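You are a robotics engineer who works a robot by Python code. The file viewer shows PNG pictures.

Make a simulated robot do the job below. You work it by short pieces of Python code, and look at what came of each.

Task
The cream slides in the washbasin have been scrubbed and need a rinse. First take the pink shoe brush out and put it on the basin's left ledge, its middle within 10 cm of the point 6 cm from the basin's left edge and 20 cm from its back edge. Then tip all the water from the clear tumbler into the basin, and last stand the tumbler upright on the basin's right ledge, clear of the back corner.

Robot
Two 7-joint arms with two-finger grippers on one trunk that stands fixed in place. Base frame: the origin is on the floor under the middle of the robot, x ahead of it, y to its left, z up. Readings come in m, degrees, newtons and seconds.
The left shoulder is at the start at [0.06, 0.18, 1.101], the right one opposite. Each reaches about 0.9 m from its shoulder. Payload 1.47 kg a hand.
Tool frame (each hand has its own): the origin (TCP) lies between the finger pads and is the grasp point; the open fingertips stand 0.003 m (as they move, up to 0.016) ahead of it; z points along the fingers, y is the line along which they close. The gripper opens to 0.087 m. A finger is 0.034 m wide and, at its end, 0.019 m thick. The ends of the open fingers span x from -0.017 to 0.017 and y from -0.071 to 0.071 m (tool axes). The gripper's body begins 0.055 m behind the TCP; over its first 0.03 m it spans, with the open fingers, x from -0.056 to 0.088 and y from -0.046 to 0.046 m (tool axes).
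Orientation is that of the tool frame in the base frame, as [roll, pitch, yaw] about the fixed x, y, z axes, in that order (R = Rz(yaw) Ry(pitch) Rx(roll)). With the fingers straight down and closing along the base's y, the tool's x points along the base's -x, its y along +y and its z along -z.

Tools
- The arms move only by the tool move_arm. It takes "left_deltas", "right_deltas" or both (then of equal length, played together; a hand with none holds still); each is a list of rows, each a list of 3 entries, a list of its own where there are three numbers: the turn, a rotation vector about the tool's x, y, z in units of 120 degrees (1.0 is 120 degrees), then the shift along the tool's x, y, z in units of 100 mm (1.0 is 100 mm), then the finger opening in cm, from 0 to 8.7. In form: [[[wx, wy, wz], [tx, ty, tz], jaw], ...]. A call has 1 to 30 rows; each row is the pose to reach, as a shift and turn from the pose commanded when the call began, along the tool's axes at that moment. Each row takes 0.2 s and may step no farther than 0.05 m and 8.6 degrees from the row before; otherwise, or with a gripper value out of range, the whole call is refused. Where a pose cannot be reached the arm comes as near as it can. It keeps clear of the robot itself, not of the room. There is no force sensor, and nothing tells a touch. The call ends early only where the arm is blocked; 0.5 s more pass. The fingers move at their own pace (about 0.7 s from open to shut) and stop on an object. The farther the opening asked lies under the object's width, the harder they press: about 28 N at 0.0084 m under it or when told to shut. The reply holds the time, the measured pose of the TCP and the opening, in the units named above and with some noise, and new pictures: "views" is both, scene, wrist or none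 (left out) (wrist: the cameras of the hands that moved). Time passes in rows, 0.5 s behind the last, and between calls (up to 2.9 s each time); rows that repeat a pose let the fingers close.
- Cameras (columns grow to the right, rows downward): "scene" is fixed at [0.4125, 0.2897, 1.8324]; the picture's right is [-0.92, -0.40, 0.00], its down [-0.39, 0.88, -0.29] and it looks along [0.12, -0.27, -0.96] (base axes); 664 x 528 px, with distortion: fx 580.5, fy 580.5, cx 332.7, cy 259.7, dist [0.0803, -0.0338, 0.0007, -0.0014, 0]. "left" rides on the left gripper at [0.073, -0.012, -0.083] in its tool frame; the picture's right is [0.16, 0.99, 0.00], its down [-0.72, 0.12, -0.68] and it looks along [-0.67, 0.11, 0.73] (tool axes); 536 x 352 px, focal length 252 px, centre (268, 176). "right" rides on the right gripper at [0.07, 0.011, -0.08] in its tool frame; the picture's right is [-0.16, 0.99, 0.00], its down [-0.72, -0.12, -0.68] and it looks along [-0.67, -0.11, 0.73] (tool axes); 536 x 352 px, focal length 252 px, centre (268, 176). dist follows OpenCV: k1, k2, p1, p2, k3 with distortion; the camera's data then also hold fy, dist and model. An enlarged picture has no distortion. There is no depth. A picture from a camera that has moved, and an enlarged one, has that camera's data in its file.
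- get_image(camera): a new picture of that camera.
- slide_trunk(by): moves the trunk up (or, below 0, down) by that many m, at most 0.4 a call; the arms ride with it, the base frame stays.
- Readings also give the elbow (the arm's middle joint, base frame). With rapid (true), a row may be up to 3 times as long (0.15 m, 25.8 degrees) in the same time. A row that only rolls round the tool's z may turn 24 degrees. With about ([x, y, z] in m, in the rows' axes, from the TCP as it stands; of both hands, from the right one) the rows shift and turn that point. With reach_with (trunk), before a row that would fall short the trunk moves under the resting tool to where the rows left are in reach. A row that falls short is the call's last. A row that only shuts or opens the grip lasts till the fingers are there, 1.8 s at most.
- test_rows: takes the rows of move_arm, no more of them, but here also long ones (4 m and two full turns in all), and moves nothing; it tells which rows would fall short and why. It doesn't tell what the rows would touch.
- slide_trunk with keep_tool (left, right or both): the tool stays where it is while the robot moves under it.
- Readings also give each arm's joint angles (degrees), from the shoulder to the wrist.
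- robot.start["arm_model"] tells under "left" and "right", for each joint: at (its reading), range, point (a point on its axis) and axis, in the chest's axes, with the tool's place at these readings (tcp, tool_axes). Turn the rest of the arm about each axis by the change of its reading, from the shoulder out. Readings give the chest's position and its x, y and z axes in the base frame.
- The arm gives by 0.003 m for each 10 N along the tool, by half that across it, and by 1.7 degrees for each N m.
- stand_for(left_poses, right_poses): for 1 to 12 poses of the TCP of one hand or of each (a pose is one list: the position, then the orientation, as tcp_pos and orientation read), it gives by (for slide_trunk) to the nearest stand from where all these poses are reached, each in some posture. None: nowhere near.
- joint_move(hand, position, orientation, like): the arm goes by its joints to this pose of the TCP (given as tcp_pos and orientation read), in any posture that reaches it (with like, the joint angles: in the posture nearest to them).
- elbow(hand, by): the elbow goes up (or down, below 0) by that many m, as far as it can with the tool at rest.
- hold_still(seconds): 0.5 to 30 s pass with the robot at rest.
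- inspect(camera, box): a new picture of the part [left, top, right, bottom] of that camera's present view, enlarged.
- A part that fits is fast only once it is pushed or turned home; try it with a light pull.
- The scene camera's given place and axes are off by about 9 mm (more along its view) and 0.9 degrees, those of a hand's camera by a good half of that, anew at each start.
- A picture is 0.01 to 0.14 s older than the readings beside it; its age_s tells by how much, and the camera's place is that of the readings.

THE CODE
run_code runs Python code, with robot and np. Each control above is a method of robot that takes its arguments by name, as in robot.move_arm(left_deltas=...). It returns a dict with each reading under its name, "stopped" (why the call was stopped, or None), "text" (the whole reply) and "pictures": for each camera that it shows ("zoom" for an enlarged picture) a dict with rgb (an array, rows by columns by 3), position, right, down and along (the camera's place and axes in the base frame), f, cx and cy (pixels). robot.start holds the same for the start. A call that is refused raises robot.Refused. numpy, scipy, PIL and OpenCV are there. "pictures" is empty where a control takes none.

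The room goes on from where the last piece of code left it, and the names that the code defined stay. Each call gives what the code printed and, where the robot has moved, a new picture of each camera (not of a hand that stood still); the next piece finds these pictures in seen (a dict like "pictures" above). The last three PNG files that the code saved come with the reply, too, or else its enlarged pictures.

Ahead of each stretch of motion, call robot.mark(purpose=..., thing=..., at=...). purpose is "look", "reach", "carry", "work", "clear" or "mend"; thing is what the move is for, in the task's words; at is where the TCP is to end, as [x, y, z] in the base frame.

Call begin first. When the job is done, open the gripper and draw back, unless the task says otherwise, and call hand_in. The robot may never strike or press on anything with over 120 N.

Request:
begin()

```text
The code runs in /workdir/runs/start0.
time_s: 0.0
left_tcp_pos: [0.528, 0.2022, 1.1741]
left_orientation: [179.9, 0.0, 180.0]
left_gripper_width: 0.0867
left_joint angles: [-7.8, 17.2, 0.9, 92.7, -20.9, 74.3, 15.1]
left_elbow: [0.2032, 0.2744, 1.4247]
right_tcp_pos: [0.5578, -0.196, 1.135]
right_orientation: [180.0, 0.0, -180.0]
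right_gripper_width: 0.0867
right_joint angles: [-13.4, 23.6, -8.5, 90.2, -17.7, 69.4, 12.3]
right_elbow: [0.2337, -0.2529, 1.411]
trunk travel left (down, up): [-0.1, 0.13]
chest position: [0.0307, -0.0005, 1.0996]
chest axes: [[1.0, 0.0, 0.0], [0.0, 1.0, 0.0], [0.0, 0.0, 1.0]]
at 0 s; pictures: scene, right, left
```

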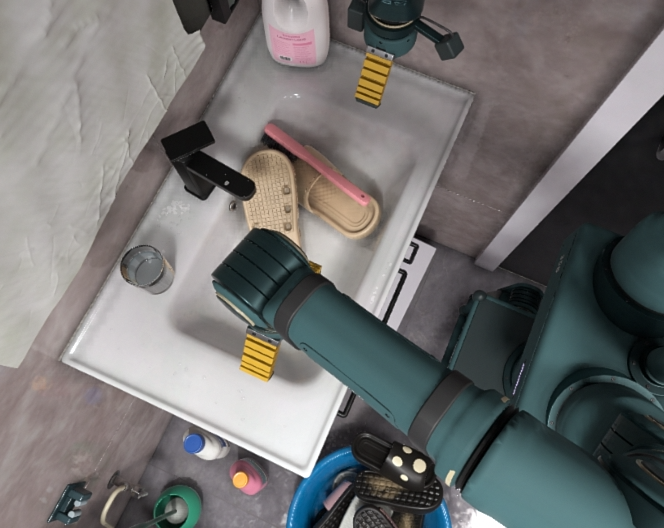

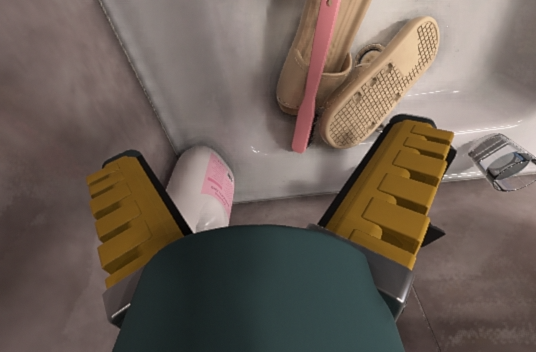

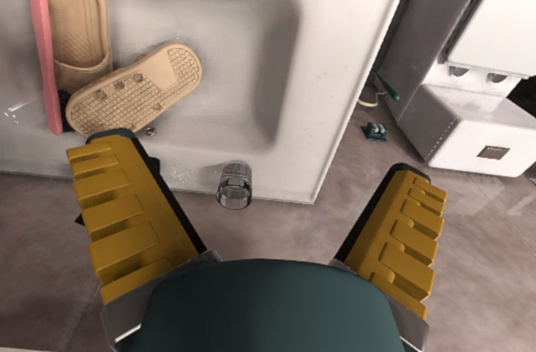

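```python
import numpy as np, json
from PIL import Image
s=robot.start
print(s.keys())
print(s['text'])
print(json.dumps(s['arm_model'],default=lambda o: np.asarray(o).tolist()))
for k,p in s['pictures'].items():
    print(k,{kk:(vv if kk!='rgb' else vv.shape) for kk,vv in p.items()})
r=robot.inspect(camera='scene',box=[220,100,400,260])
Image.fromarray(r['pictures']['zoom']['rgb']).save('a.png')
print({kk:(vv if kk!='rgb' else vv.shape) for kk,vv in r['pictures']['zoom'].items()})
r=robot.inspect(camera='scene',box=[100,220,200,320])
Image.fromarray(r['pictures']['zoom']['rgb']).save('b.png')
r=robot.inspect(camera='scene',box=[220,0,500,200])
Image.fromarray(r['pictures']['zoom']['rgb']).save('c.png')
```

```text
dict_keys(['stopped', 'text', 'time_s', 'left_tcp_pos', 'left_orientation', 'left_gripper_width', 'left_joint angles', 'left_elbow', 'right_tcp_pos', 'right_orientation', 'right_gripper_width', 'right_joint angles', 'right_elbow', 'trunk travel left (down, up)', 'chest position', 'chest axes', 'pictures', 'arm_model'])
time_s: 0.0
left_tcp_pos: [0.528, 0.2022, 1.1741]
left_orientation: [179.9, 0.0, 180.0]
left_gripper_width: 0.0867
left_joint angles: [-7.8, 17.2, 0.9, 92.7, -20.9, 74.3, 15.1]
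left_elbow: [0.2032, 0.2744, 1.4247]
right_tcp_pos: [0.5578, -0.196, 1.135]
right_orientation: [180.0, 0.0, -180.0]
right_gripper_width: 0.0867
right_joint angles: [-13.4, 23.6, -8.5, 90.2, -17.7, 69.4, 12.3]
right_elbow: [0.2337, -0.2529, 1.411]
trunk travel left (down, up): [-0.1, 0.13]
chest position: [0.0307, -0.0005, 1.0996]
chest axes: [[1.0, 0.0, 0.0], [0.0, 1.0, 0.0], [0.0, 0.0, 1.0]]
{"left": {"at": [-7.75, 17.24, 0.94, 92.69, -20.91, 74.27, 15.13], "range": [[-129.0, 129.0], [-84.0, 118.0], [-147.0, 147.0], [2.0, 147.0], [-164.0, 164.0], [-115.0, 115.0], [-172.0, 172.0]], "point": [[0.03, 0.1229, -0.1556], [0.03, 0.1797, 0.0], [0.0621, 0.2114, 0.0995], [0.1723, 0.2763, 0.323], [0.2849, 0.2597, 0.3276], [0.4972, 0.2023, 0.2657], [0.4972, 0.2023, 0.1957]], "axis": [[0.0, 0.3429, 0.9394], [0.1349, 0.9308, -0.3398], [-0.2936, -0.2899, -0.9109], [0.1504, 0.927, -0.3436], [-0.9292, 0.2512, 0.2711], [0.261, 0.9653, 0.0], [-0.0001, 0.0, 1.0]], "slides": [false, false, false, false, false, false, false], "tcp": [0.4972, 0.2023, 0.0733], "tool_axes": [[-1.0, -0.0001, -0.0001], [-0.0001, 1.0, 0.0], [0.0001, 0.0, -1.0]]}, "right": {"at": [-13.44, 23.63, -8.51, 90.17, -17.73, 69.38, 12.3], "range": [[-129.0, 129.0], [-84.0, 118.0], [-147.0, 147.0], [2.0, 147.0], [-164.0, 164.0], [-115.0, 115.0], [-172.0, 172.0]], "point": [[0.03, -0.1229, -0.1556], [0.03, -0.1797, 0.0], [0.0726, -0.2044, 0.0975], [0.2063, -0.2547, 0.3118], [0.3193, -0.2418, 0.3074], [0.5283, -0.1962, 0.2269], [0.5283, -0.1963, 0.1569]], "axis": [[0.0, 0.3429, -0.9394], [-0.2325, 0.9136, 0.3335], [0.3899, -0.2266, 0.8926], [-0.0981, 0.9535, 0.2849], [0.9145, 0.1993, -0.3522], [-0.213, 0.9771, -0.0001], [0.0, 0.0, -1.0]], "slides": [false, false, false, false, false, false, false], "tcp": [0.5283, -0.1963, 0.0345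], "tool_axes": [[-1.0, 0.0, 0.0], [0.0, 1.0, -0.0001], [0.0, 0.0, -1.0]]}}
scene {'position': array([0.4125, 0.2897, 1.8324]), 'right': array([-0.9155, -0.4023,  0.    ]), 'down': array([-0.385 ,  0.8763, -0.2897]), 'along': array([ 0.1165, -0.2652, -0.9571]), 'f': 580.5, 'cx': 332.7, 'cy': 259.7, 'fy': 580.5, 'dist': array([ 0.0803, -0.0338,  0.0007, -0.0014,  0.    ]), 'model': 'radial', 'age_s': 0.091, 'rgb': (528, 664, 3)}
right {'position': array([ 0.4877, -0.1846,  1.2157]), 'right': array([1.595e-01, 9.872e-01, 4.000e-04]), 'down': array([ 0.7234, -0.1172,  0.6804]), 'along': array([ 0.6718, -0.1082, -0.7328]), 'f': 252.4, 'cx': 268.0, 'cy': 176.0, 'age_s': 0.102, 'rgb': (352, 536, 3)}
left {'position': array([0.4541, 0.1901, 1.2573]), 'right': array([-1.557e-01,  9.878e-01, -9.000e-04]), 'down': array([0.7241, 0.1148, 0.6801]), 'along': array([ 0.6718,  0.1052, -0.7332]), 'f': 252.4, 'cx': 268.0, 'cy': 176.0, 'age_s': 0.104, 'rgb': (352, 536, 3)}
{'position': array([0.4125, 0.2897, 1.8324]), 'right': array([-0.9155, -0.4023,  0.    ]), 'down': array([-0.385 ,  0.8763, -0.2897]), 'along': array([ 0.1165, -0.2652, -0.9571]), 'f': 1909.2, 'cx': 406.0, 'cy': 522.4, 'age_s': 0.091, 'rgb': (524, 664, 3)}
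at 0 s; pictures: a.png, b.png, c.png
```

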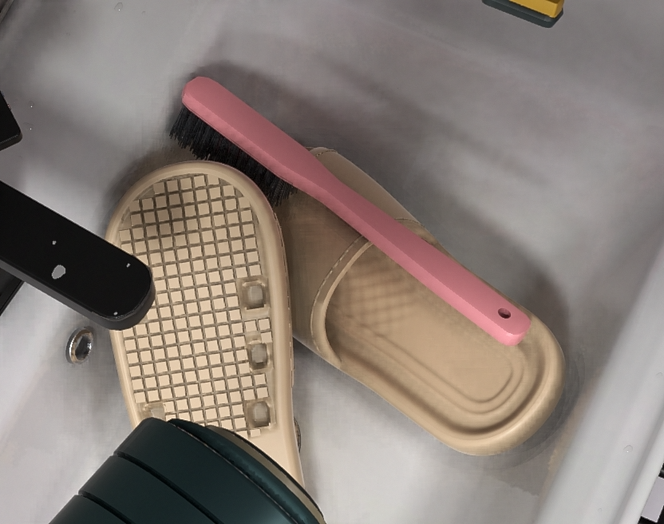

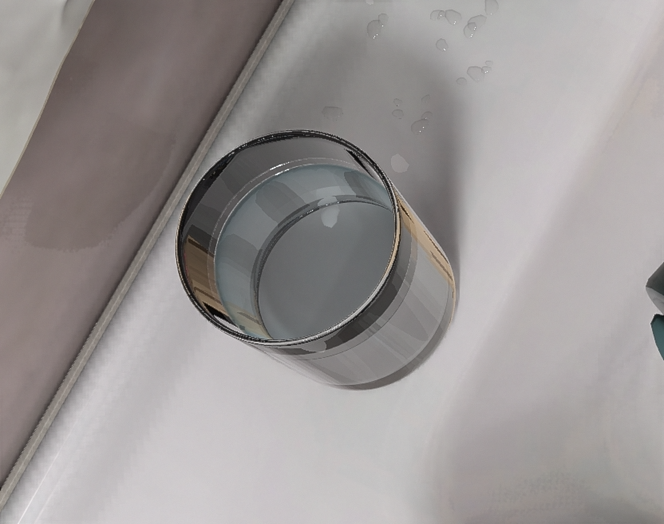

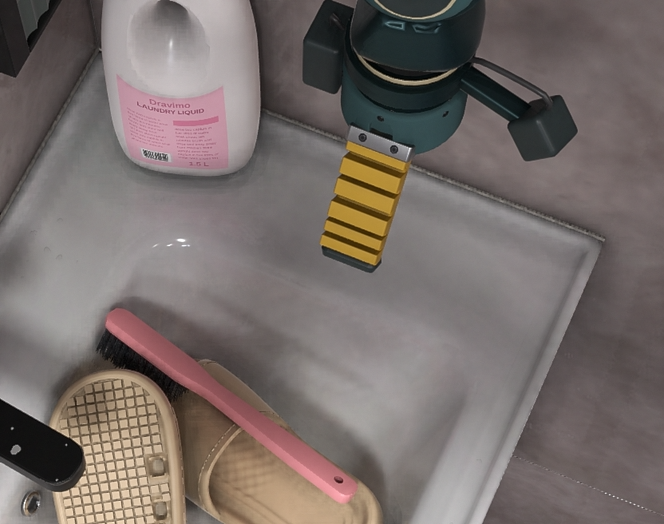

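```python
import cv2
from scipy.spatial.transform import Rotation as Rot
def ray(p,u,v):
    if 'dist' in p and p.get('dist') is not None:
        K=np.array([[p['f'],0,p['cx']],[0,p.get('fy',p['f']),p['cy']],[0,0,1]])
        x,y=cv2.undistortPoints(np.array([[[u,v]]],float),K,np.array(p['dist']))[0,0]
    else:
        x=(u-p['cx'])/p['f']; y=(v-p['cy'])/p['f']
    d=np.array(p['along'])+x*np.array(p['right'])+y*np.array(p['down'])
    return np.array(p['position']),d/np.linalg.norm(d)
def proj(p,X):
    d=np.array(X)-p['position']
    x,y,z=d@p['right'],d@p['down'],d@p['along']
    x/=z;y/=z
    if 'dist' in p and p.get('dist') is not None:
        k1,k2,p1,p2,k3=p['dist'];r2=x*x+y*y
        k=1+k1*r2+k2*r2*r2
        x,y=x*k+2*p1*x*y+p2*(r2+2*x*x), y*k+p1*(r2+2*y*y)+2*p2*x*y
    return np.array([p['cx']+p['f']*x,p['cy']+p['f']*y])
def onz(p,u,v,z):
    o,d=ray(p,u,v);return o+d*(z-o[2])/d[2]
def tri(*obs):
    A=np.zeros((3,3));b=np.zeros(3);rs=[ray(*o) for o in obs]
    for o,d in rs:
        M=np.eye(3)-np.outer(d,d);A+=M;b+=M@o
    X=np.linalg.solve(A,b)
    return X,[round(float(np.linalg.norm(np.cross(X-o,d))),4) for o,d in rs]
def zoom(cam,box,name=None):
    r=robot.inspect(camera=cam,box=box);p=r['pictures']['zoom']
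    if name: Image.fromarray(p['rgb']).save(name)
    return p
np.set_printoptions(precision=4,suppress=True)
S0=s['pictures']['scene'];L0=s['pictures']['left'];R0=s['pictures']['right']
zR=zoom('right',[230,0,470,170],'a.png')
zL=zoom('left',[0,0,250,170],'b.png')
zL2=zoom('left',[190,130,340,230],'c.png')
```

```text
at 0 s; pictures: a.png, b.png, c.png
```

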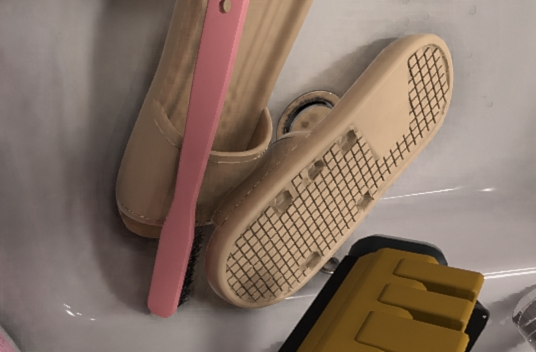

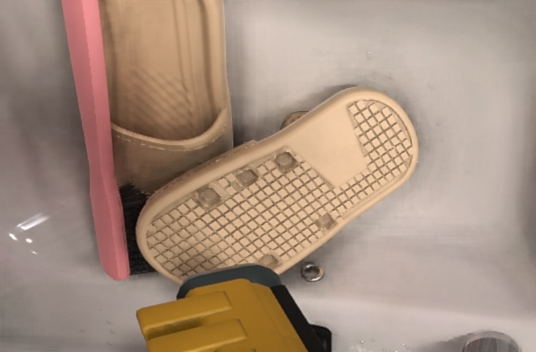

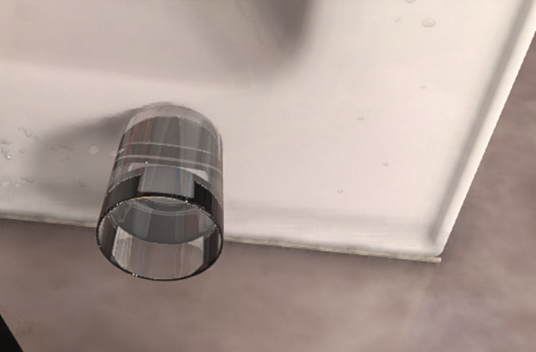

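```python
zS=zoom('scene',[220,100,400,260])
zT=zoom('scene',[100,220,200,320])
zC=zoom('scene',[220,0,500,200])
print('brush tip',tri((zS,193,83),(zR,160,312),(zL,115,274)))
print('hole',tri((zS,504,314),(zR,225,5)))
print('neck',tri((zS,321,180),(zR,183,203),(zL,98,170)))
print('overflow',tri((zS,80,345),(zL,313,271)))
print('sole lug1',tri((zS,254,295),(zR,283,201),(zL,208,197)))
print('sole lug3',tri((zS,259,413),(zR,350,138),(zL,286,160)))
print('back left corner',tri((S0,60,360),(zL2,441,261)))
print('tumbler rim centre',tri((zT,288,237),(zL2,160,238),(R0,514,173)))
print('tumbler rim centre',tri((zT,288,237),(zL2,160,238)))
for z in [0.8,0.82,0.84,0.85,0.86,0.88]:
    print(z,'BL',onz(S0,60,360,z),'FL',onz(S0,307,478,z),'FR',onz(S0,475,93,z),'BR',onz(zC,100,48,z))
```

```text
brush tip (array([ 0.7635, -0.171 ,  0.8545]), [0.0135, 0.0051, 0.0138])
hole (array([ 0.5423, -0.1186,  0.8461]), [0.0109, 0.0109])
neck (array([ 0.6698, -0.1481,  0.8474]), [0.0112, 0.0035, 0.0096])
overflow (array([0.7372, 0.0083, 0.8611]), [0.009, 0.009])
sole lug1 (array([ 0.6802, -0.0713,  0.843 ]), [0.0151, 0.0066, 0.0118])
sole lug3 (array([ 0.6543, -0.0166,  0.8101]), [0.0146, 0.0059, 0.0114])
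back left corner (array([0.8526, 0.3539, 0.8958]), [0.0005, 0.0005])
tumbler rim centre (array([0.8182, 0.1719, 0.9167]), [0.0128, 0.0149, 0.0088])
tumbler rim centre (array([0.7837, 0.1793, 0.9637]), [0.0036, 0.0036])
0.8 BL [0.8979 0.3601 0.8   ] FL [0.4254 0.3654 0.8   ] FR [ 0.4167 -0.4331  0.8   ] BR [ 0.8939 -0.4345  0.8   ]
0.82 BL [0.8885 0.3587 0.82  ] FL [0.4251 0.364  0.82  ] FR [ 0.4166 -0.4191  0.82  ] BR [ 0.8846 -0.4205  0.82  ]
0.84 BL [0.8791 0.3574 0.84  ] FL [0.4249 0.3625 0.84  ] FR [ 0.4166 -0.4051  0.84  ] BR [ 0.8753 -0.4065  0.84  ]
0.85 BL [0.8744 0.3567 0.85  ] FL [0.4247 0.3618 0.85  ] FR [ 0.4165 -0.3981  0.85  ] BR [ 0.8706 -0.3994  0.85  ]
0.86 BL [0.8697 0.356  0.86  ] FL [0.4246 0.361  0.86  ] FR [ 0.4165 -0.391   0.86  ] BR [ 0.866  -0.3924  0.86  ]
0.88 BL [0.8603 0.3546 0.88  ] FL [0.4244 0.3596 0.88  ] FR [ 0.4164 -0.377   0.88  ] BR [ 0.8566 -0.3784  0.88  ]
at 0 s; pictures: 008_zoom.png, 009_zoom.png, 010_zoom.png
```

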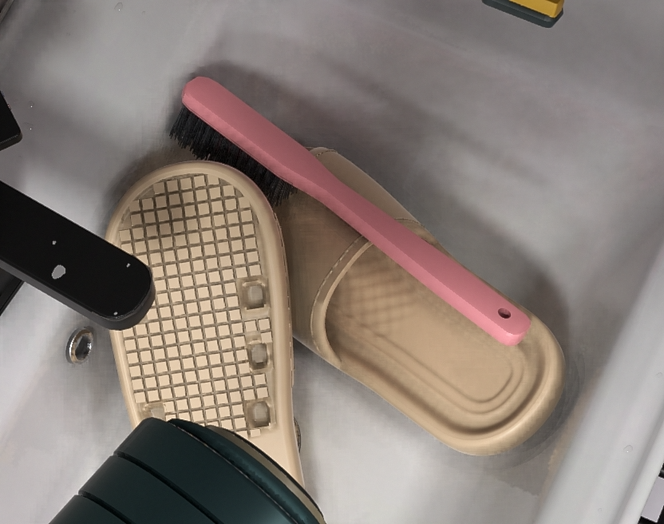

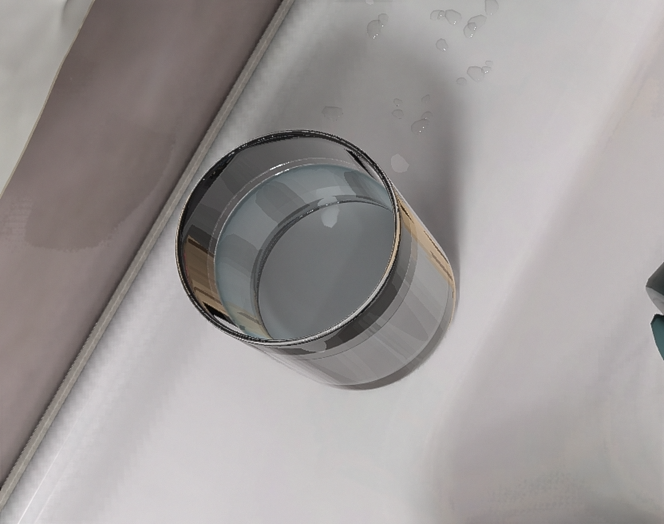

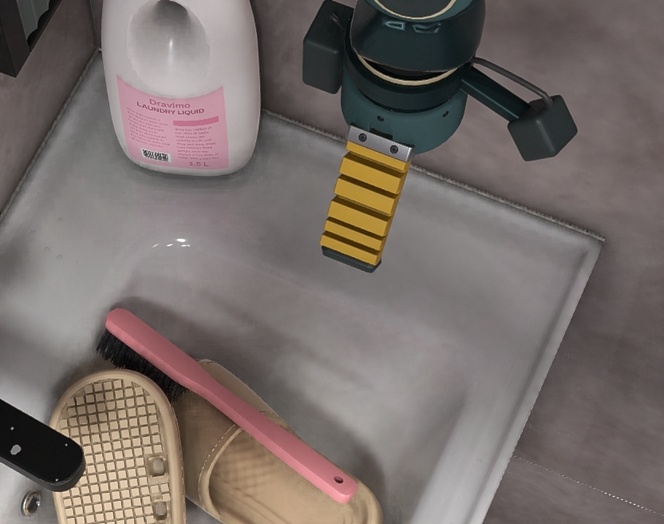

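```python
zS1=zoom('scene',[225,140,335,250],'a.png')
zR1=zoom('right',[310,5,450,155],'b.png')
zL1=zoom('left',[55,30,205,145],'c.png')
for z in (zS1,zR1,zL1): print(z['rgb'].shape,z['f'],z['cx'],z['cy'])
```

```text
(524, 664, 3) 2770.4 582.5 569.6
(352, 536, 3) 592.2 5.2 401.3
(352, 536, 3) 772.5 690.4 446.9
at 0 s; pictures: a.png, b.png, c.png
```

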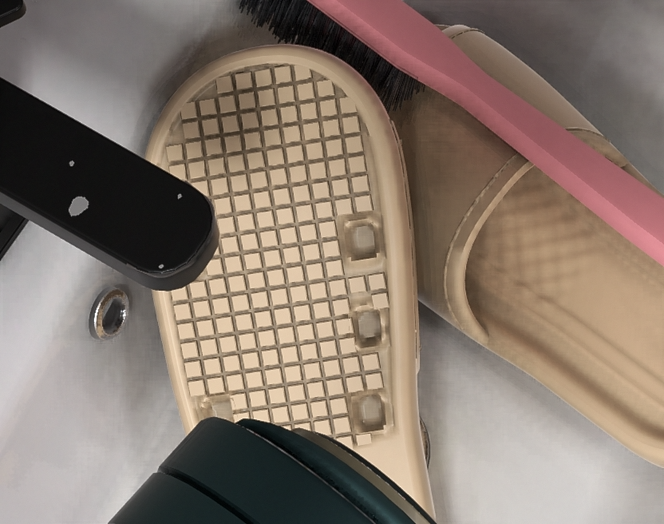

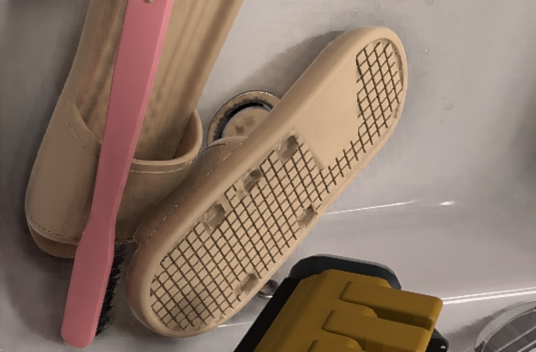

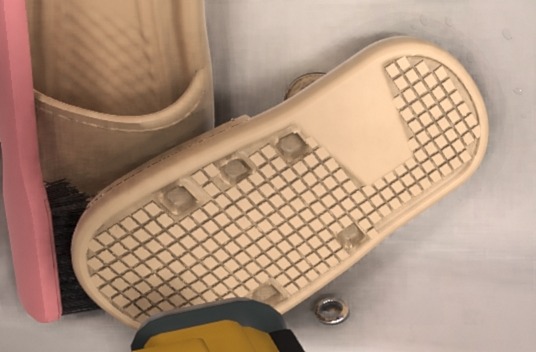

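```python
zS2=zoom('scene',[335,30,445,120],'a.png')
zS3=zoom('scene',[215,300,325,390],'b.png')
zR2=zoom('right',[430,120,536,200],'c.png')
```

```text
at 0 s; pictures: a.png, b.png, c.png
```

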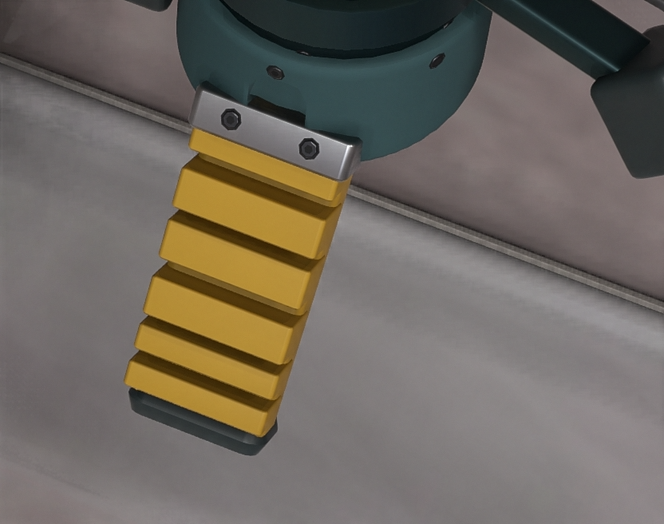

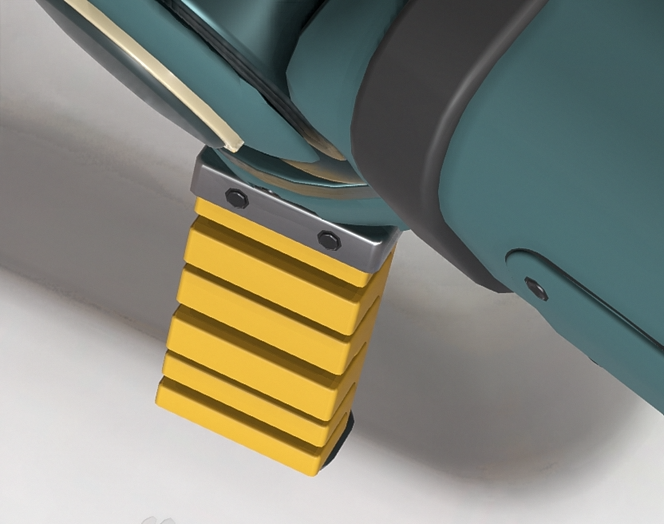

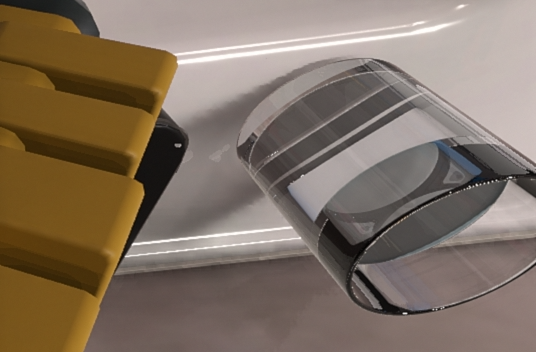

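```python
zR3=zoom('right',[80,0,330,230],'a.png')
zL3=zoom('left',[220,0,420,220],'b.png')
zS4=zoom('scene',[130,100,290,230],'c.png')
```

```text
at 0 s; pictures: a.png, b.png, c.png
```

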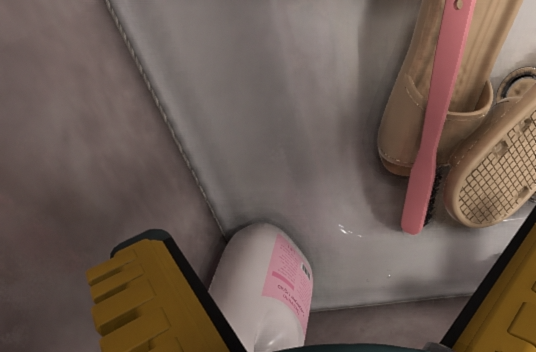

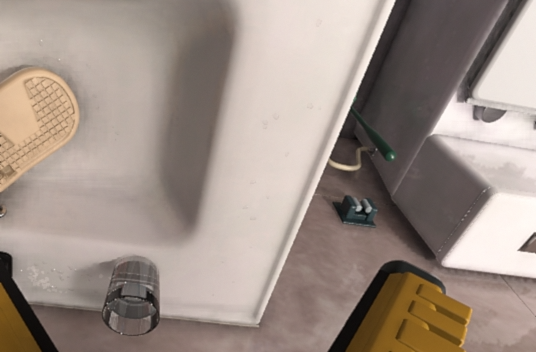

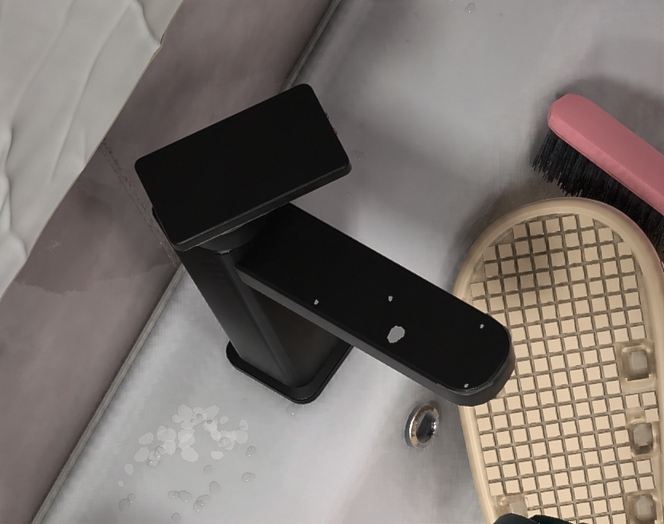

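```python
zS5=zoom('scene',[40,310,150,400],'a.png')
zS6=zoom('scene',[255,405,365,495],'b.png')
zS7=zoom('scene',[400,55,510,145],'c.png')
```

```text
at 0 s; pictures: a.png, b.png, c.png
```

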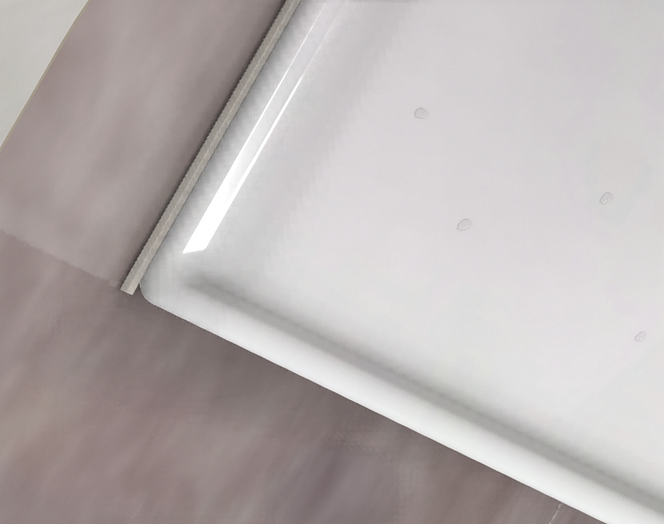

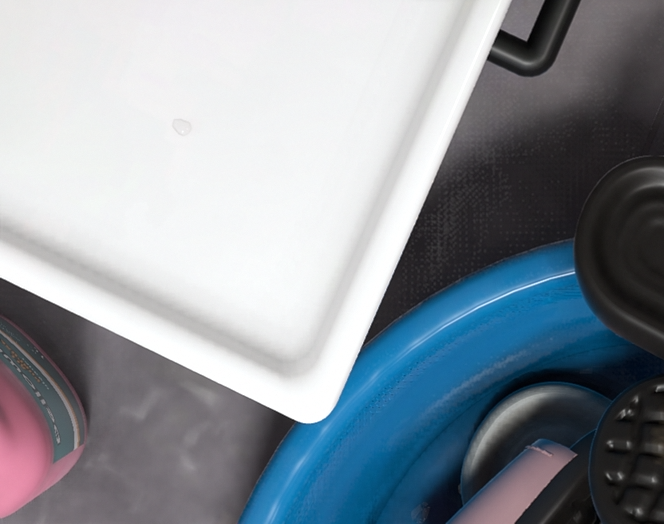

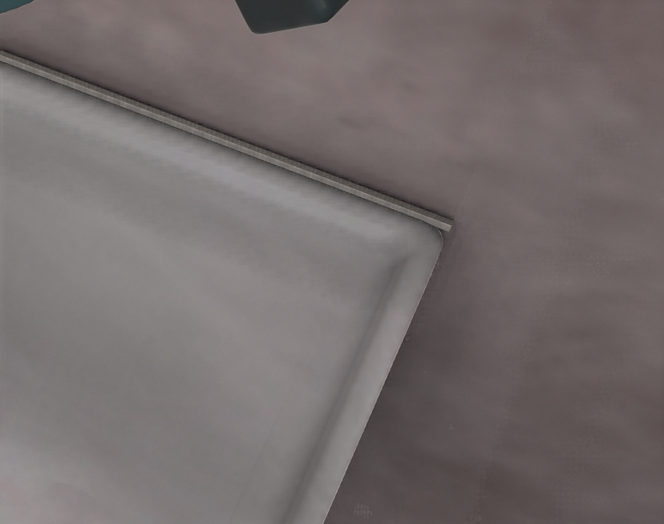

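```python
zL4=zoom('left',[275,105,375,210],'a.png')
zL5=zoom('left',[295,20,405,110],'b.png')
zS8=zoom('scene',[90,300,290,460],'c.png')
```

```text
at 0 s; pictures: a.png, b.png, c.png
```

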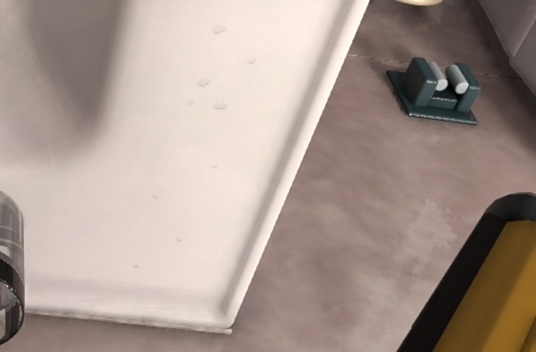

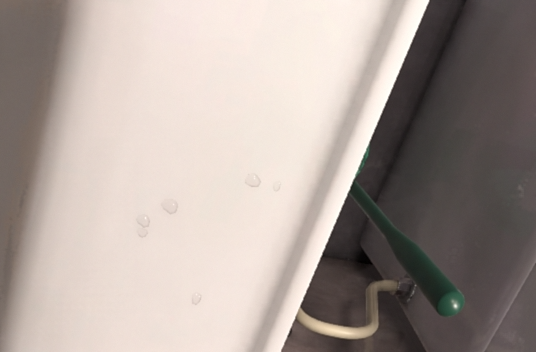

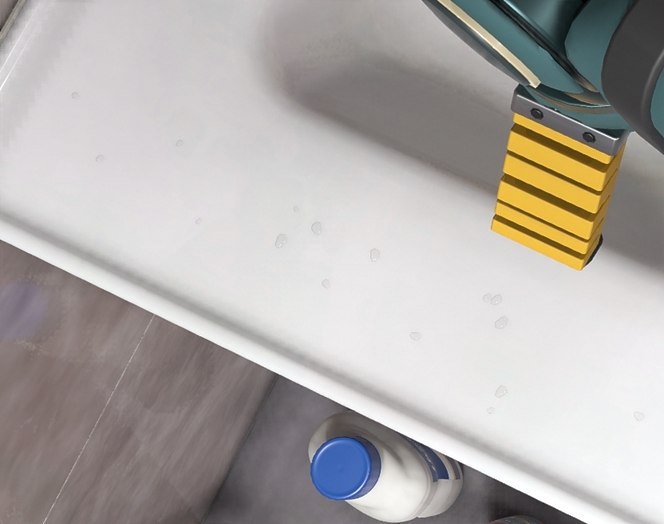

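```python
from scipy.optimize import least_squares
def Rof(o): return Rot.from_euler('xyz',o,degrees=True).as_matrix()
def corr(p,c):
    # correction in camera's own axes: c[:3] shift, c[3:] rotvec
    A=np.array([p['right'],p['down'],p['along']]).T
    U,_,Vt=np.linalg.svd(A);A=U@Vt
    B=A@Rot.from_rotvec(c[3:]).as_matrix()
    q={k:v for k,v in p.items() if k!='rgb'}
    q['position']=np.array(p['position'])+A@c[:3];q['right'],q['down'],q['along']=B.T
    return q
def camof(p):
    if np.linalg.norm(p['position']-S0['position'])<1e-3: return 'S'
    return p.get('who')
for z in (L0,zL,zL1,zL2,zL3,zL4,zL5): z['who']='L'
for z in (R0,zR,zR1,zR2,zR3): z['who']='R'
PTS={ 'lug1':[(zS1,363,241),(zR1,214,216),(zL1,179,198)],
'lug2':[(zS1,369,326),(zR1,250,181),(zL1,235,168)],
'lug3':[(zS1,371,412),(zR1,289,148),(zL1,292,146)],
'lug4':[(zS1,217,408),(zR1,308,215),(zL1,350,236)],
'lug5':[(zR1,249,284),(zL1,268,293)],
'over':[(zS1,110,312),(zL1,332,310)],
'hole':[(zS,504,314),(zR,225,5)],
'caulkL':[(zS5,126,292),(zL4,231,331)],
'tip':[(zS,191,82),(zR1,74,345),(zL1,36,319)],
}
DROPS=[((74,95),zL4,(136,266)),((99,158),zL4,(179,240)),((179,143),zL4,(155,197)),((198,221),zL4,(214,166)),((281,241),zL4,(220,105)),((317,229),zL4,(204,82)),((326,283),zL4,(251,61)),((375,255),zL4,(219,30)),((415,336),zL5,(196,299)),((496,299),zL5,(143,220)),((501,322),zL5,(170,206)),((501,391),zL5,(253,180)),((490,410),zL5,(277,187))]
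BACK=[(zS5,126,292),(zS5,291,0),(zL4,231,331),(zL4,28,314),(zR3,315,310),(zR3,468,295),(zC,100,48)]
RIGHT=[(zS7,451,227),(zS7,0,54),(zS2,0,58),(zS2,664,307),(zR3,108,0),(zR3,222,235),(zC,100,48)]
RIM=[(zT,176,245),(zT,292,129),(zT,400,225),(zT,283,346),(zL2,96,238),(zL2,224,238),(zL2,160,196),(zL2,160,280),(zR2,348,285),(zR2,400,314),(zR2,480,181)]
FING=[((zS2,125,385),(zS3,156,403)),((zS2,265,436),(zS3,316,476)),((zS2,231,118),(zS3,237,198)),((zS2,309,148),(zS3,329,242))]
TL=(np.array(s['left_tcp_pos']),Rof(s['left_orientation']));TR=(np.array(s['right_tcp_pos']),Rof(s['right_orientation']))
names=list(PTS)
def unpack(x):
    C={'S':x[0:6],'L':x[6:12],'R':x[12:18]}
    return C,x[18:27],x[27:39].reshape(4,3)
def resid(x,verbose=False):
    C,g,F=unpack(x)
    zl,xb,yr,zc,yaw,tx,ty,tz,tr=g
    cc=lambda p:corr(p,C[camof(p)])
    r=[]
    r+=list(C['S'][:2]/0.005)+[C['S'][2]/0.008]+list(C['S'][3:]/np.radians(0.55))
    for k in 'LR': r+=list(C[k][:3]/0.003)+list(C[k][3:]/np.radians(0.33))
    out={}
    for n in names:
        obs=[(cc(p),u,v) for p,u,v in PTS[n]]
        X,e=tri(*obs);out[n]=(X,e)
        for ob in obs:
            o,d=ray(*ob);r+=list(np.cross(X-o,d)/(0.0012 if n!='tip' else 0.003))
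    for a,p,b in DROPS:
        r+=list((onz(cc(zS8),*a,zl)-onz(cc(p),*b,zl))[:2]/0.001)
    ex=np.array([np.cos(yaw),np.sin(yaw),0]);ey=np.array([-np.sin(yaw),np.cos(yaw),0])
    for p,u,v in BACK: r.append((onz(cc(p),u,v,zc)@ex-xb)/0.0015)
    for p,u,v in RIGHT: r.append((onz(cc(p),u,v,zc)@ey-yr)/0.0015)
    r.append((out['caulkL'][0][2]-zc)/0.003)
    for p,u,v in RIM: r.append((np.linalg.norm(onz(cc(p),u,v,tz)[:2]-[tx,ty])-tr)/0.001)
    for i,(a,b) in enumerate(FING):
        for (p,u,v),T in ((a,TR),(b,TL)):
            X=T[0]+T[1]@F[i];o,d=ray(cc(p),u,v);r+=list(np.cross(X-o,d)/0.001)
    r+=[(F[0][0]+0.017)/0.001,(F[1][0]-0.017)/0.001,(F[0][1]-0.070)/0.002,(F[1][1]-F[0][1])/0.0005,(F[0][2]-F[1][2])/0.0005,(F[0][2]+0.008)/0.008,(F[2][0]+F[3][0])/0.001,(F[2][1]-F[3][1])/0.0005,(F[2][2]-F[3][2])/0.0005]
    if verbose: return out,np.array(r)
    return np.array(r)
x0=np.zeros(39);x0[18:27]=[0.87,0.86,-0.39,0.88,0,0.79,0.18,0.96,0.035]
x0[27:39]=[-0.017,0.07,-0.008,0.017,0.07,-0.008,-0.009,0.05,-0.06,0.009,0.05,-0.06]
sol=least_squares(resid,x0,x_scale=0.01)
C,g,F=unpack(sol.x);cov=np.linalg.inv(sol.jac.T@sol.jac);sd=np.sqrt(np.diag(cov))
print(sol.cost,len(sol.fun))
for k in C: print(k,C[k][:3],np.degrees(C[k][3:]))
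print('zl,xb,yr,zc,yaw,tx,ty,tz,tr',g,sd[18:27]);print(F)
out,r=resid(sol.x,True)
for n in out: print(n,out[n])
print(np.round(r,1))
```

```text
20.10668889895434 172
S [ 0.0005 -0.001  -0.0098] [-0.0901 -0.9552 -0.054 ]
L [-0.0017 -0.0061  0.    ] [ 0.2485 -0.0359  0.2591]
R [-0.0004 -0.0009 -0.0058] [ 0.2651  0.3434 -0.1388]
zl,xb,yr,zc,yaw,tx,ty,tz,tr [ 0.8351  0.8982 -0.3938  0.8417 -0.0069  0.823   0.1787  0.9174  0.0354] [0.0047 0.0043 0.0053 0.0048 0.0029 0.0034 0.002  0.0039 0.0004]
[[-0.0175  0.0709 -0.0018]
 [ 0.0171  0.0709 -0.0018]
 [-0.0095  0.034  -0.0586]
 [ 0.0092  0.0341 -0.0586]]
lug1 (array([ 0.6845, -0.0689,  0.834 ]), [0.0009, 0.0006, 0.0004])
lug2 (array([ 0.6704, -0.0421,  0.818 ]), [0.0003, 0.0008, 0.0007])
lug3 (array([ 0.6578, -0.0135,  0.8043]), [0.0005, 0.0004, 0.0001])
lug4 (array([0.714 , 0.0098, 0.8005]), [0.0016, 0.0013, 0.0004])
lug5 (array([ 0.7477, -0.0365,  0.8272]), [0.001, 0.001])
over (array([ 0.7749, -0.0116,  0.7969]), [0.0002, 0.0002])
hole (array([ 0.549 , -0.1147,  0.8351]), [0.0003, 0.0003])
caulkL (array([0.9002, 0.3725, 0.8402]), [0.0002, 0.0002])
tip (array([ 0.7739, -0.1728,  0.8447]), [0.0004, 0.001, 0.0013])
[ 0.1 -0.2 -1.2 -0.2 -1.7 -0.1 -0.6 -2.   0.   0.8 -0.1  0.8 -0.1 -0.3
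 -1.9  0.8  1.  -0.4  0.6  0.5 -0.  -0.2 -0.4 -0.2 -0.3 -0.1 -0.1  0.2
  0.1  0.   0.  -0.6 -0.2 -0.1  0.5 -0.3  0.2  0.4 -0.1 -0.1 -0.3 -0.2
 -0.  -0.1  0.  -0.7 -1.1  0.1  0.2  0.9  0.5  0.2  0.2  0.   0.1 -0.8
 -0.2  0.2  0.7 -0.3 -0.1  0.  -0.1  0.1 -0.   0.1  0.   0.2 -0.1 -0.
 -0.3 -0.  -0.1 -0.1 -0.1  0.1  0.1  0.1  0.1  0.1  0.  -0.1  0.3 -0.
 -0.2 -0.3  0.2  0.9 -0.2  0.1 -0.2 -0.4 -0.3  0.4  0.4  0.   0.1 -0.4
  0.2 -0.4  0.  -0.9 -0.  -0.3  0.2  0.4  0.1  0.2 -0.1  0.2 -0.  -0.1
 -0.2 -0.8  0.1 -1.5  1.8 -0.5  0.5  0.4  0.6 -0.3  0.1 -0.1  1.1 -0.8
 -0.6 -0.5 -0.1  0.4  0.3  0.5  0.1  0.3 -1.2 -0.2  0.2 -0.4  0.2  0.4
 -0.1  0.2 -0.  -0.4  0.  -0.   0.4 -0.2 -0.1 -0.4 -0.  -0.  -0.2  0.1
 -0.3 -0.  -0.1  0.2 -0.2  0.2  0.1 -0.   0.  -0.5  0.1  0.5 -0.1  0.
  0.8 -0.3 -0.1 -0. ]
at 0 s; pictures: none, as the robot has not moved
```

```python
def cc(p,who=None):
    who=who or camof(p)
    return corr(p,C[who])
zl=g[0]
print('FL',onz(cc(zS6),320,428,zl+0.005),'FR',onz(cc(zS7),443,232,zl+0.005),'BL',onz(cc(zS5),140,297,zl+.005))
print('bowl left edge',[onz(cc(zL3),u,v,zl) for u,v in [(238,10),(222,100),(198,230),(160,246),(60,238)]])
print('bowl edges scene',[onz(cc(S0),u,v,zl) for u,v in [(170,322),(200,345),(290,388),(410,180),(400,150),(350,115),(290,95),(265,105)]])
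print('bottle base',[onz(cc(zC),u,v,zl) for u,v in [(130,168),(190,177),(245,170)]],[onz(cc(zR3),u,v,zl) for u,v in [(228,237),(258,222),(290,235),(312,270)]])
print('tap base',[onz(cc(zS4),u,v,zl) for u,v in [(226,352),(303,403),(352,348)]])
print('tumbler base',[onz(cc(zT),u,v,zl) for u,v in [(458,290),(360,388),(425,355)]],onz(cc(zL2),170,102,zl),[onz(cc(zR2),u,v,zl) for u,v in [(238,150),(365,58),(290,80)]])
print('tap drop',tri((cc(zS4),466,386),(cc(zR2),178,145)))
for z in (0.95,0.98,1.0,1.02): print(z,[onz(cc(zS4),u,v,z) for u,v in [(500,375),(135,162),(308,84),(350,162),(178,245)]])
zB=zoom('scene',[250,110,320,170],'a.png')
zB2=zoom('scene',[310,155,390,225],'b.png')
zL6=zoom('left',[10,0,110,140],'c.png');zL6['who']='L'
```

```text
FL [0.4355 0.3727 0.8401] FR [ 0.4331 -0.3942  0.8401] BL [0.8959 0.372  0.8401]
bowl left edge [array([0.5059, 0.2438, 0.8351]), array([0.5816, 0.2461, 0.8351]), array([0.7401, 0.2499, 0.8351]), array([0.7724, 0.2054, 0.8351]), array([0.7789, 0.0776, 0.8351])]
bowl edges scene [array([0.7633, 0.2395, 0.8351]), array([0.6965, 0.2541, 0.8351]), array([0.5229, 0.2571, 0.8351]), array([ 0.4799, -0.1808,  0.8351]), array([ 0.5207, -0.2309,  0.8351]), array([ 0.6383, -0.2617,  0.8351]), array([ 0.7642, -0.2547,  0.8351]), array([ 0.7996, -0.2149,  0.8351])]
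bottle base [array([ 0.8225, -0.3061,  0.8351]), array([ 0.7721, -0.3183,  0.8351]), array([ 0.7322, -0.343 ,  0.8351])] [array([ 0.7513, -0.3977,  0.8351]), array([ 0.7351, -0.3529,  0.8351]), array([ 0.7604, -0.3202,  0.8351]), array([ 0.8226, -0.3076,  0.8351])]
tap base [array([0.8623, 0.0039, 0.8351]), array([0.8173, 0.0122, 0.8351]), array([ 0.8092, -0.0216,  0.8351])]
tumbler base [array([0.7963, 0.1618, 0.8351]), array([0.8104, 0.2057, 0.8351]), array([0.7956, 0.1866, 0.8351])] [0.7912 0.1748 0.8351] [array([0.8363, 0.1515, 0.8351]), array([0.7938, 0.185 , 0.8351]), array([0.8006, 0.159 , 0.8351])]
tap drop (array([0.7069, 0.0162, 0.97  ]), [0.0008, 0.0008])
0.95 [array([0.7022, 0.0003, 0.95  ]), array([ 0.888 , -0.0251,  0.95  ]), array([ 0.8377, -0.0876,  0.95  ]), array([ 0.804 , -0.0617,  0.95  ]), array([0.8525, 0.0018, 0.95  ])]
0.98 [array([0.6925, 0.0101, 0.98  ]), array([ 0.8719, -0.0144,  0.98  ]), array([ 0.8234, -0.0749,  0.98  ]), array([ 0.7908, -0.0498,  0.98  ]), array([0.8377, 0.0115, 0.98  ])]
1.0 [array([0.6859, 0.0166, 1.    ]), array([ 0.8613, -0.0073,  1.    ]), array([ 0.8138, -0.0664,  1.    ]), array([ 0.782 , -0.0419,  1.    ]), array([0.8278, 0.018 , 1.    ])]
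1.02 [array([0.6794, 0.0232, 1.02  ]), array([ 0.8506, -0.0003,  1.02  ]), array([ 0.8042, -0.0579,  1.02  ]), array([ 0.7732, -0.034 ,  1.02  ]), array([0.8179, 0.0245, 1.02  ])]
at 0 s; pictures: a.png, b.png, c.png
```

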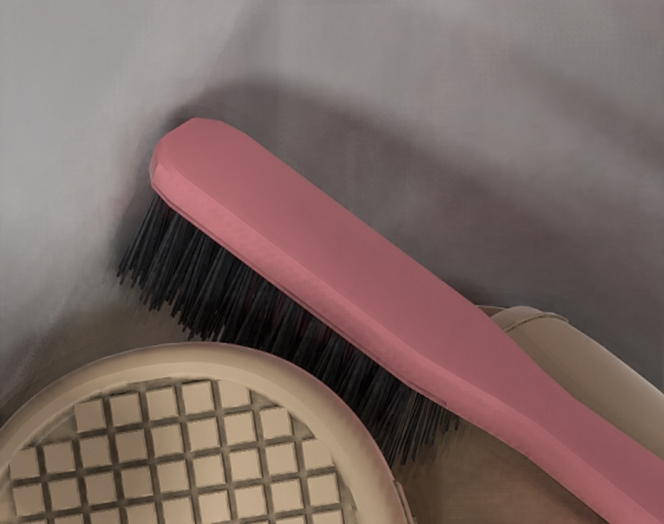

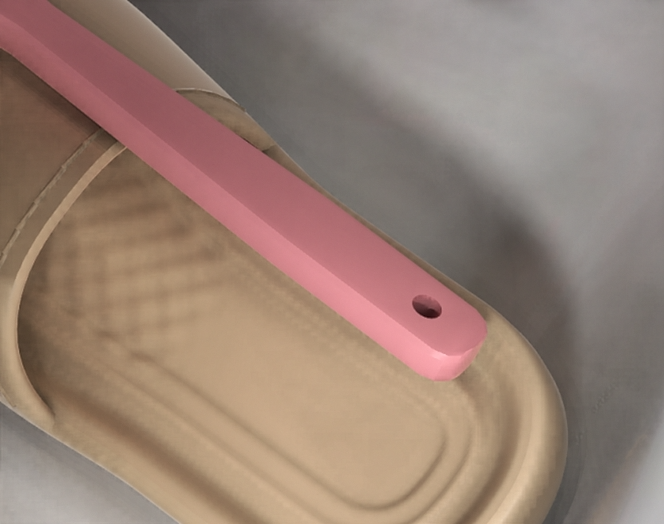

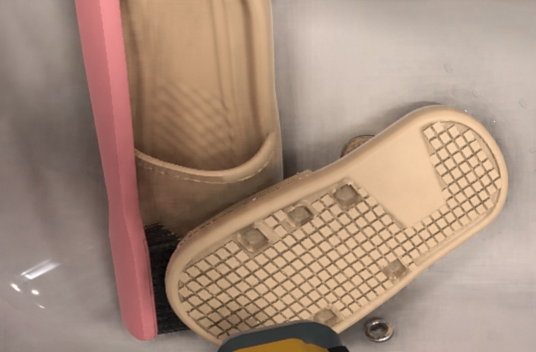

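```python
zR4=zoom('right',[275,0,365,70],'a.png');zR4['who']='R'
zR5=zoom('right',[260,85,350,160],'b.png');zR5['who']='R'
zL7=zoom('left',[0,0,90,70],'c.png');zL7['who']='L'
```

```text
at 0 s; pictures: a.png, b.png, c.png
```

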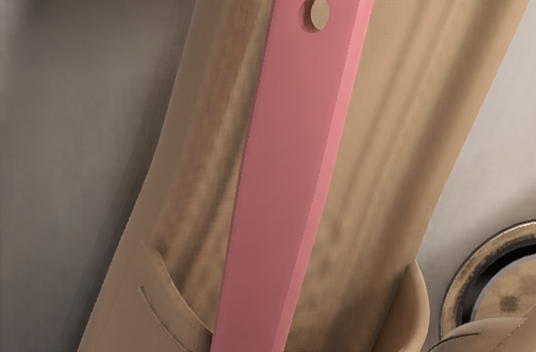

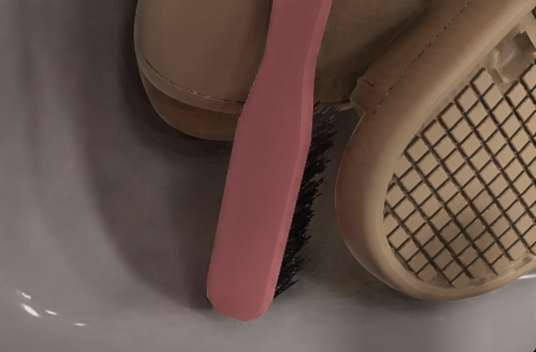

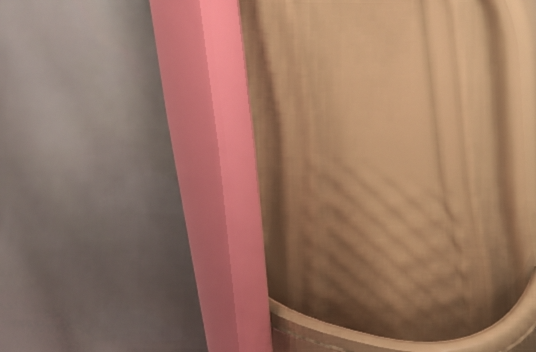

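```python
def plane_pts(p,pts): return [ray(cc(p),u,v) for u,v in pts]
def at_x(rs,x,z):
    P=np.array([o+d*(z-o[2])/d[2] for o,d in rs]);i=np.argsort(P[:,0]);P=P[i]
    k=np.polyfit(P[:,0],P[:,1],len(P)-1 if len(P)<3 else 2);return np.polyval(k,x)
E={'A':[(zR4,[(273,0),(241,170),(211,345)]),(zB2,[(176,92),(330,195),(440,277)]),(zL7,[(150,0),(176,170),(206,350)])],
'B':[(zR4,[(356,10),(317,180),(272,350)]),(zB2,[(85,88),(250,213),(435,345)]),(zL7,[(199,0),(221,170),(238,350)])],
'C':[(zR4,[(374,0),(330,180),(285,350)]),(zB2,[(125,146),(280,270),(420,372)]),(zL7,[(238,0),(257,170),(273,350)])]}
for x in (0.57,0.6,0.63):
  for n,l in E.items():
    rs=[plane_pts(*a) for a in l]
    zs=np.arange(0.8,0.88,0.0005);ys=np.array([[at_x(r,x,z) for r in rs] for z in zs]);i=ys.std(1).argmin()
    print(x,n,round(zs[i],4),ys[i])
print('strap corner +y',tri((cc(zS1),487,343),(cc(zR4),413,262),(cc(zL6),272,131)))
print('strap corner -y',tri((cc(zB2),272,150),(cc(zR4),146,243)))
print('handle end',onz(cc(zB2),468,348,0.835))
print('bristle tips',tri((cc(zB),120,277),(cc(zR5),277,297)))
print('head corner',tri((cc(zB),193,118),(cc(zR5),214,310)),tri((cc(zB),152,172),(cc(zR5),262,316)))
print('drain',tri((cc(zR),308,120),(cc(zL),303,130)))
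print('heel', [onz(cc(zB2),566,420,z) for z in (0.76,0.78,0.8)])
```

```text
0.57 A 0.833 [-0.1308 -0.1308 -0.1309]
0.57 B 0.8435 [-0.1112 -0.1102 -0.1113]
0.57 C 0.8365 [-0.1057 -0.1047 -0.1059]
0.6 A 0.8345 [-0.1381 -0.1377 -0.1383]
0.6 B 0.844 [-0.1193 -0.1178 -0.1197]
0.6 C 0.837 [-0.1139 -0.113  -0.1142]
0.63 A 0.836 [-0.145  -0.1434 -0.1453]
0.63 B 0.844 [-0.1283 -0.1261 -0.1291]
0.63 C 0.838 [-0.1227 -0.1221 -0.1227]
strap corner +y (array([ 0.6339, -0.0705,  0.7724]), [0.001, 0.0007, 0.001])
strap corner -y (array([ 0.6099, -0.1583,  0.7896]), [0.0002, 0.0002])
handle end [ 0.5349 -0.1092  0.835 ]
bristle tips (array([ 0.7826, -0.1506,  0.8176]), [0.0044, 0.0044])
head corner (array([ 0.7735, -0.1798,  0.8392]), [0.0, 0.0]) (array([ 0.7737, -0.1612,  0.8461]), [0.0003, 0.0003])
drain (array([ 0.6608, -0.0234,  0.7333]), [0.003, 0.003])
heel [array([ 0.5122, -0.1305,  0.76  ]), array([ 0.5103, -0.1227,  0.78  ]), array([ 0.5085, -0.1149,  0.8   ])]
at 0 s; pictures: none, as the robot has not moved
```

```python
zF1=zoom('left',[50,110,270,340],'a.png');zF1['who']='L'
zF2=zoom('left',[290,140,480,350],'b.png');zF2['who']='L'
zF3=zoom('right',[280,100,490,330],'c.png');zF3['who']='R'
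```

```text
at 0 s; pictures: a.png, b.png, c.png
```

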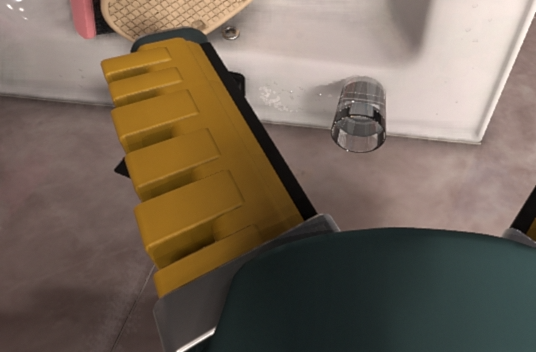

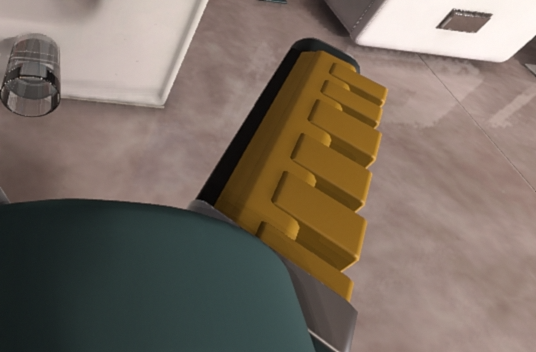

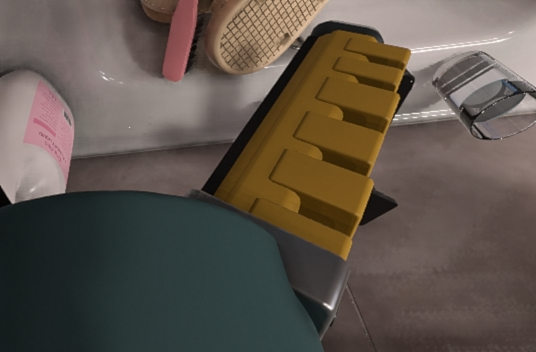

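```python
def tool_x(p,u,v,T,x=0.016):
    o,d=ray(cc(p),u,v);o=T[1].T@(o-T[0]);d=T[1].T@d
    return o+d*(x-o[0])/d[0]
for n,p,T,pts in [('L-',zF1,TL,[(198,30),(208,42),(262,130),(316,215),(102,62),(135,208),(150,36)]),('L+',zF2,TL,[(303,39),(293,46),(245,120),(197,198),(387,90),(366,222),(350,55)]),('R+',zF3,TR,[(322,22),(305,32),(252,115),(203,189),(410,50),(374,181),(378,32)])]:
    print(n);print(np.array([tool_x(p,u,v,T) for u,v in pts]))
```

```text
L-
[[ 0.016  -0.0606  0.0073]
 [ 0.016  -0.0564  0.0027]
 [ 0.016  -0.0356 -0.0247]
 [ 0.016  -0.0214 -0.0429]
 [ 0.016  -0.0747 -0.0094]
 [ 0.016  -0.0505 -0.0443]
 [ 0.016  -0.07    0.0023]]
L+
[[ 0.016   0.0531  0.0071]
 [ 0.016   0.0489  0.0036]
 [ 0.016   0.0281 -0.0234]
 [ 0.016   0.0141 -0.0421]
 [ 0.016   0.068  -0.0092]
 [ 0.016   0.0441 -0.0441]
 [ 0.016   0.0643  0.0027]]
R+
[[ 0.016   0.0558  0.0083]
 [ 0.016   0.0502  0.0046]
 [ 0.016   0.0299 -0.024 ]
 [ 0.016   0.0169 -0.0417]
 [ 0.016   0.0693 -0.0085]
 [ 0.016   0.0456 -0.0434]
 [ 0.016   0.0663  0.0003]]
at 0 s; pictures: none, as the robot has not moved
```

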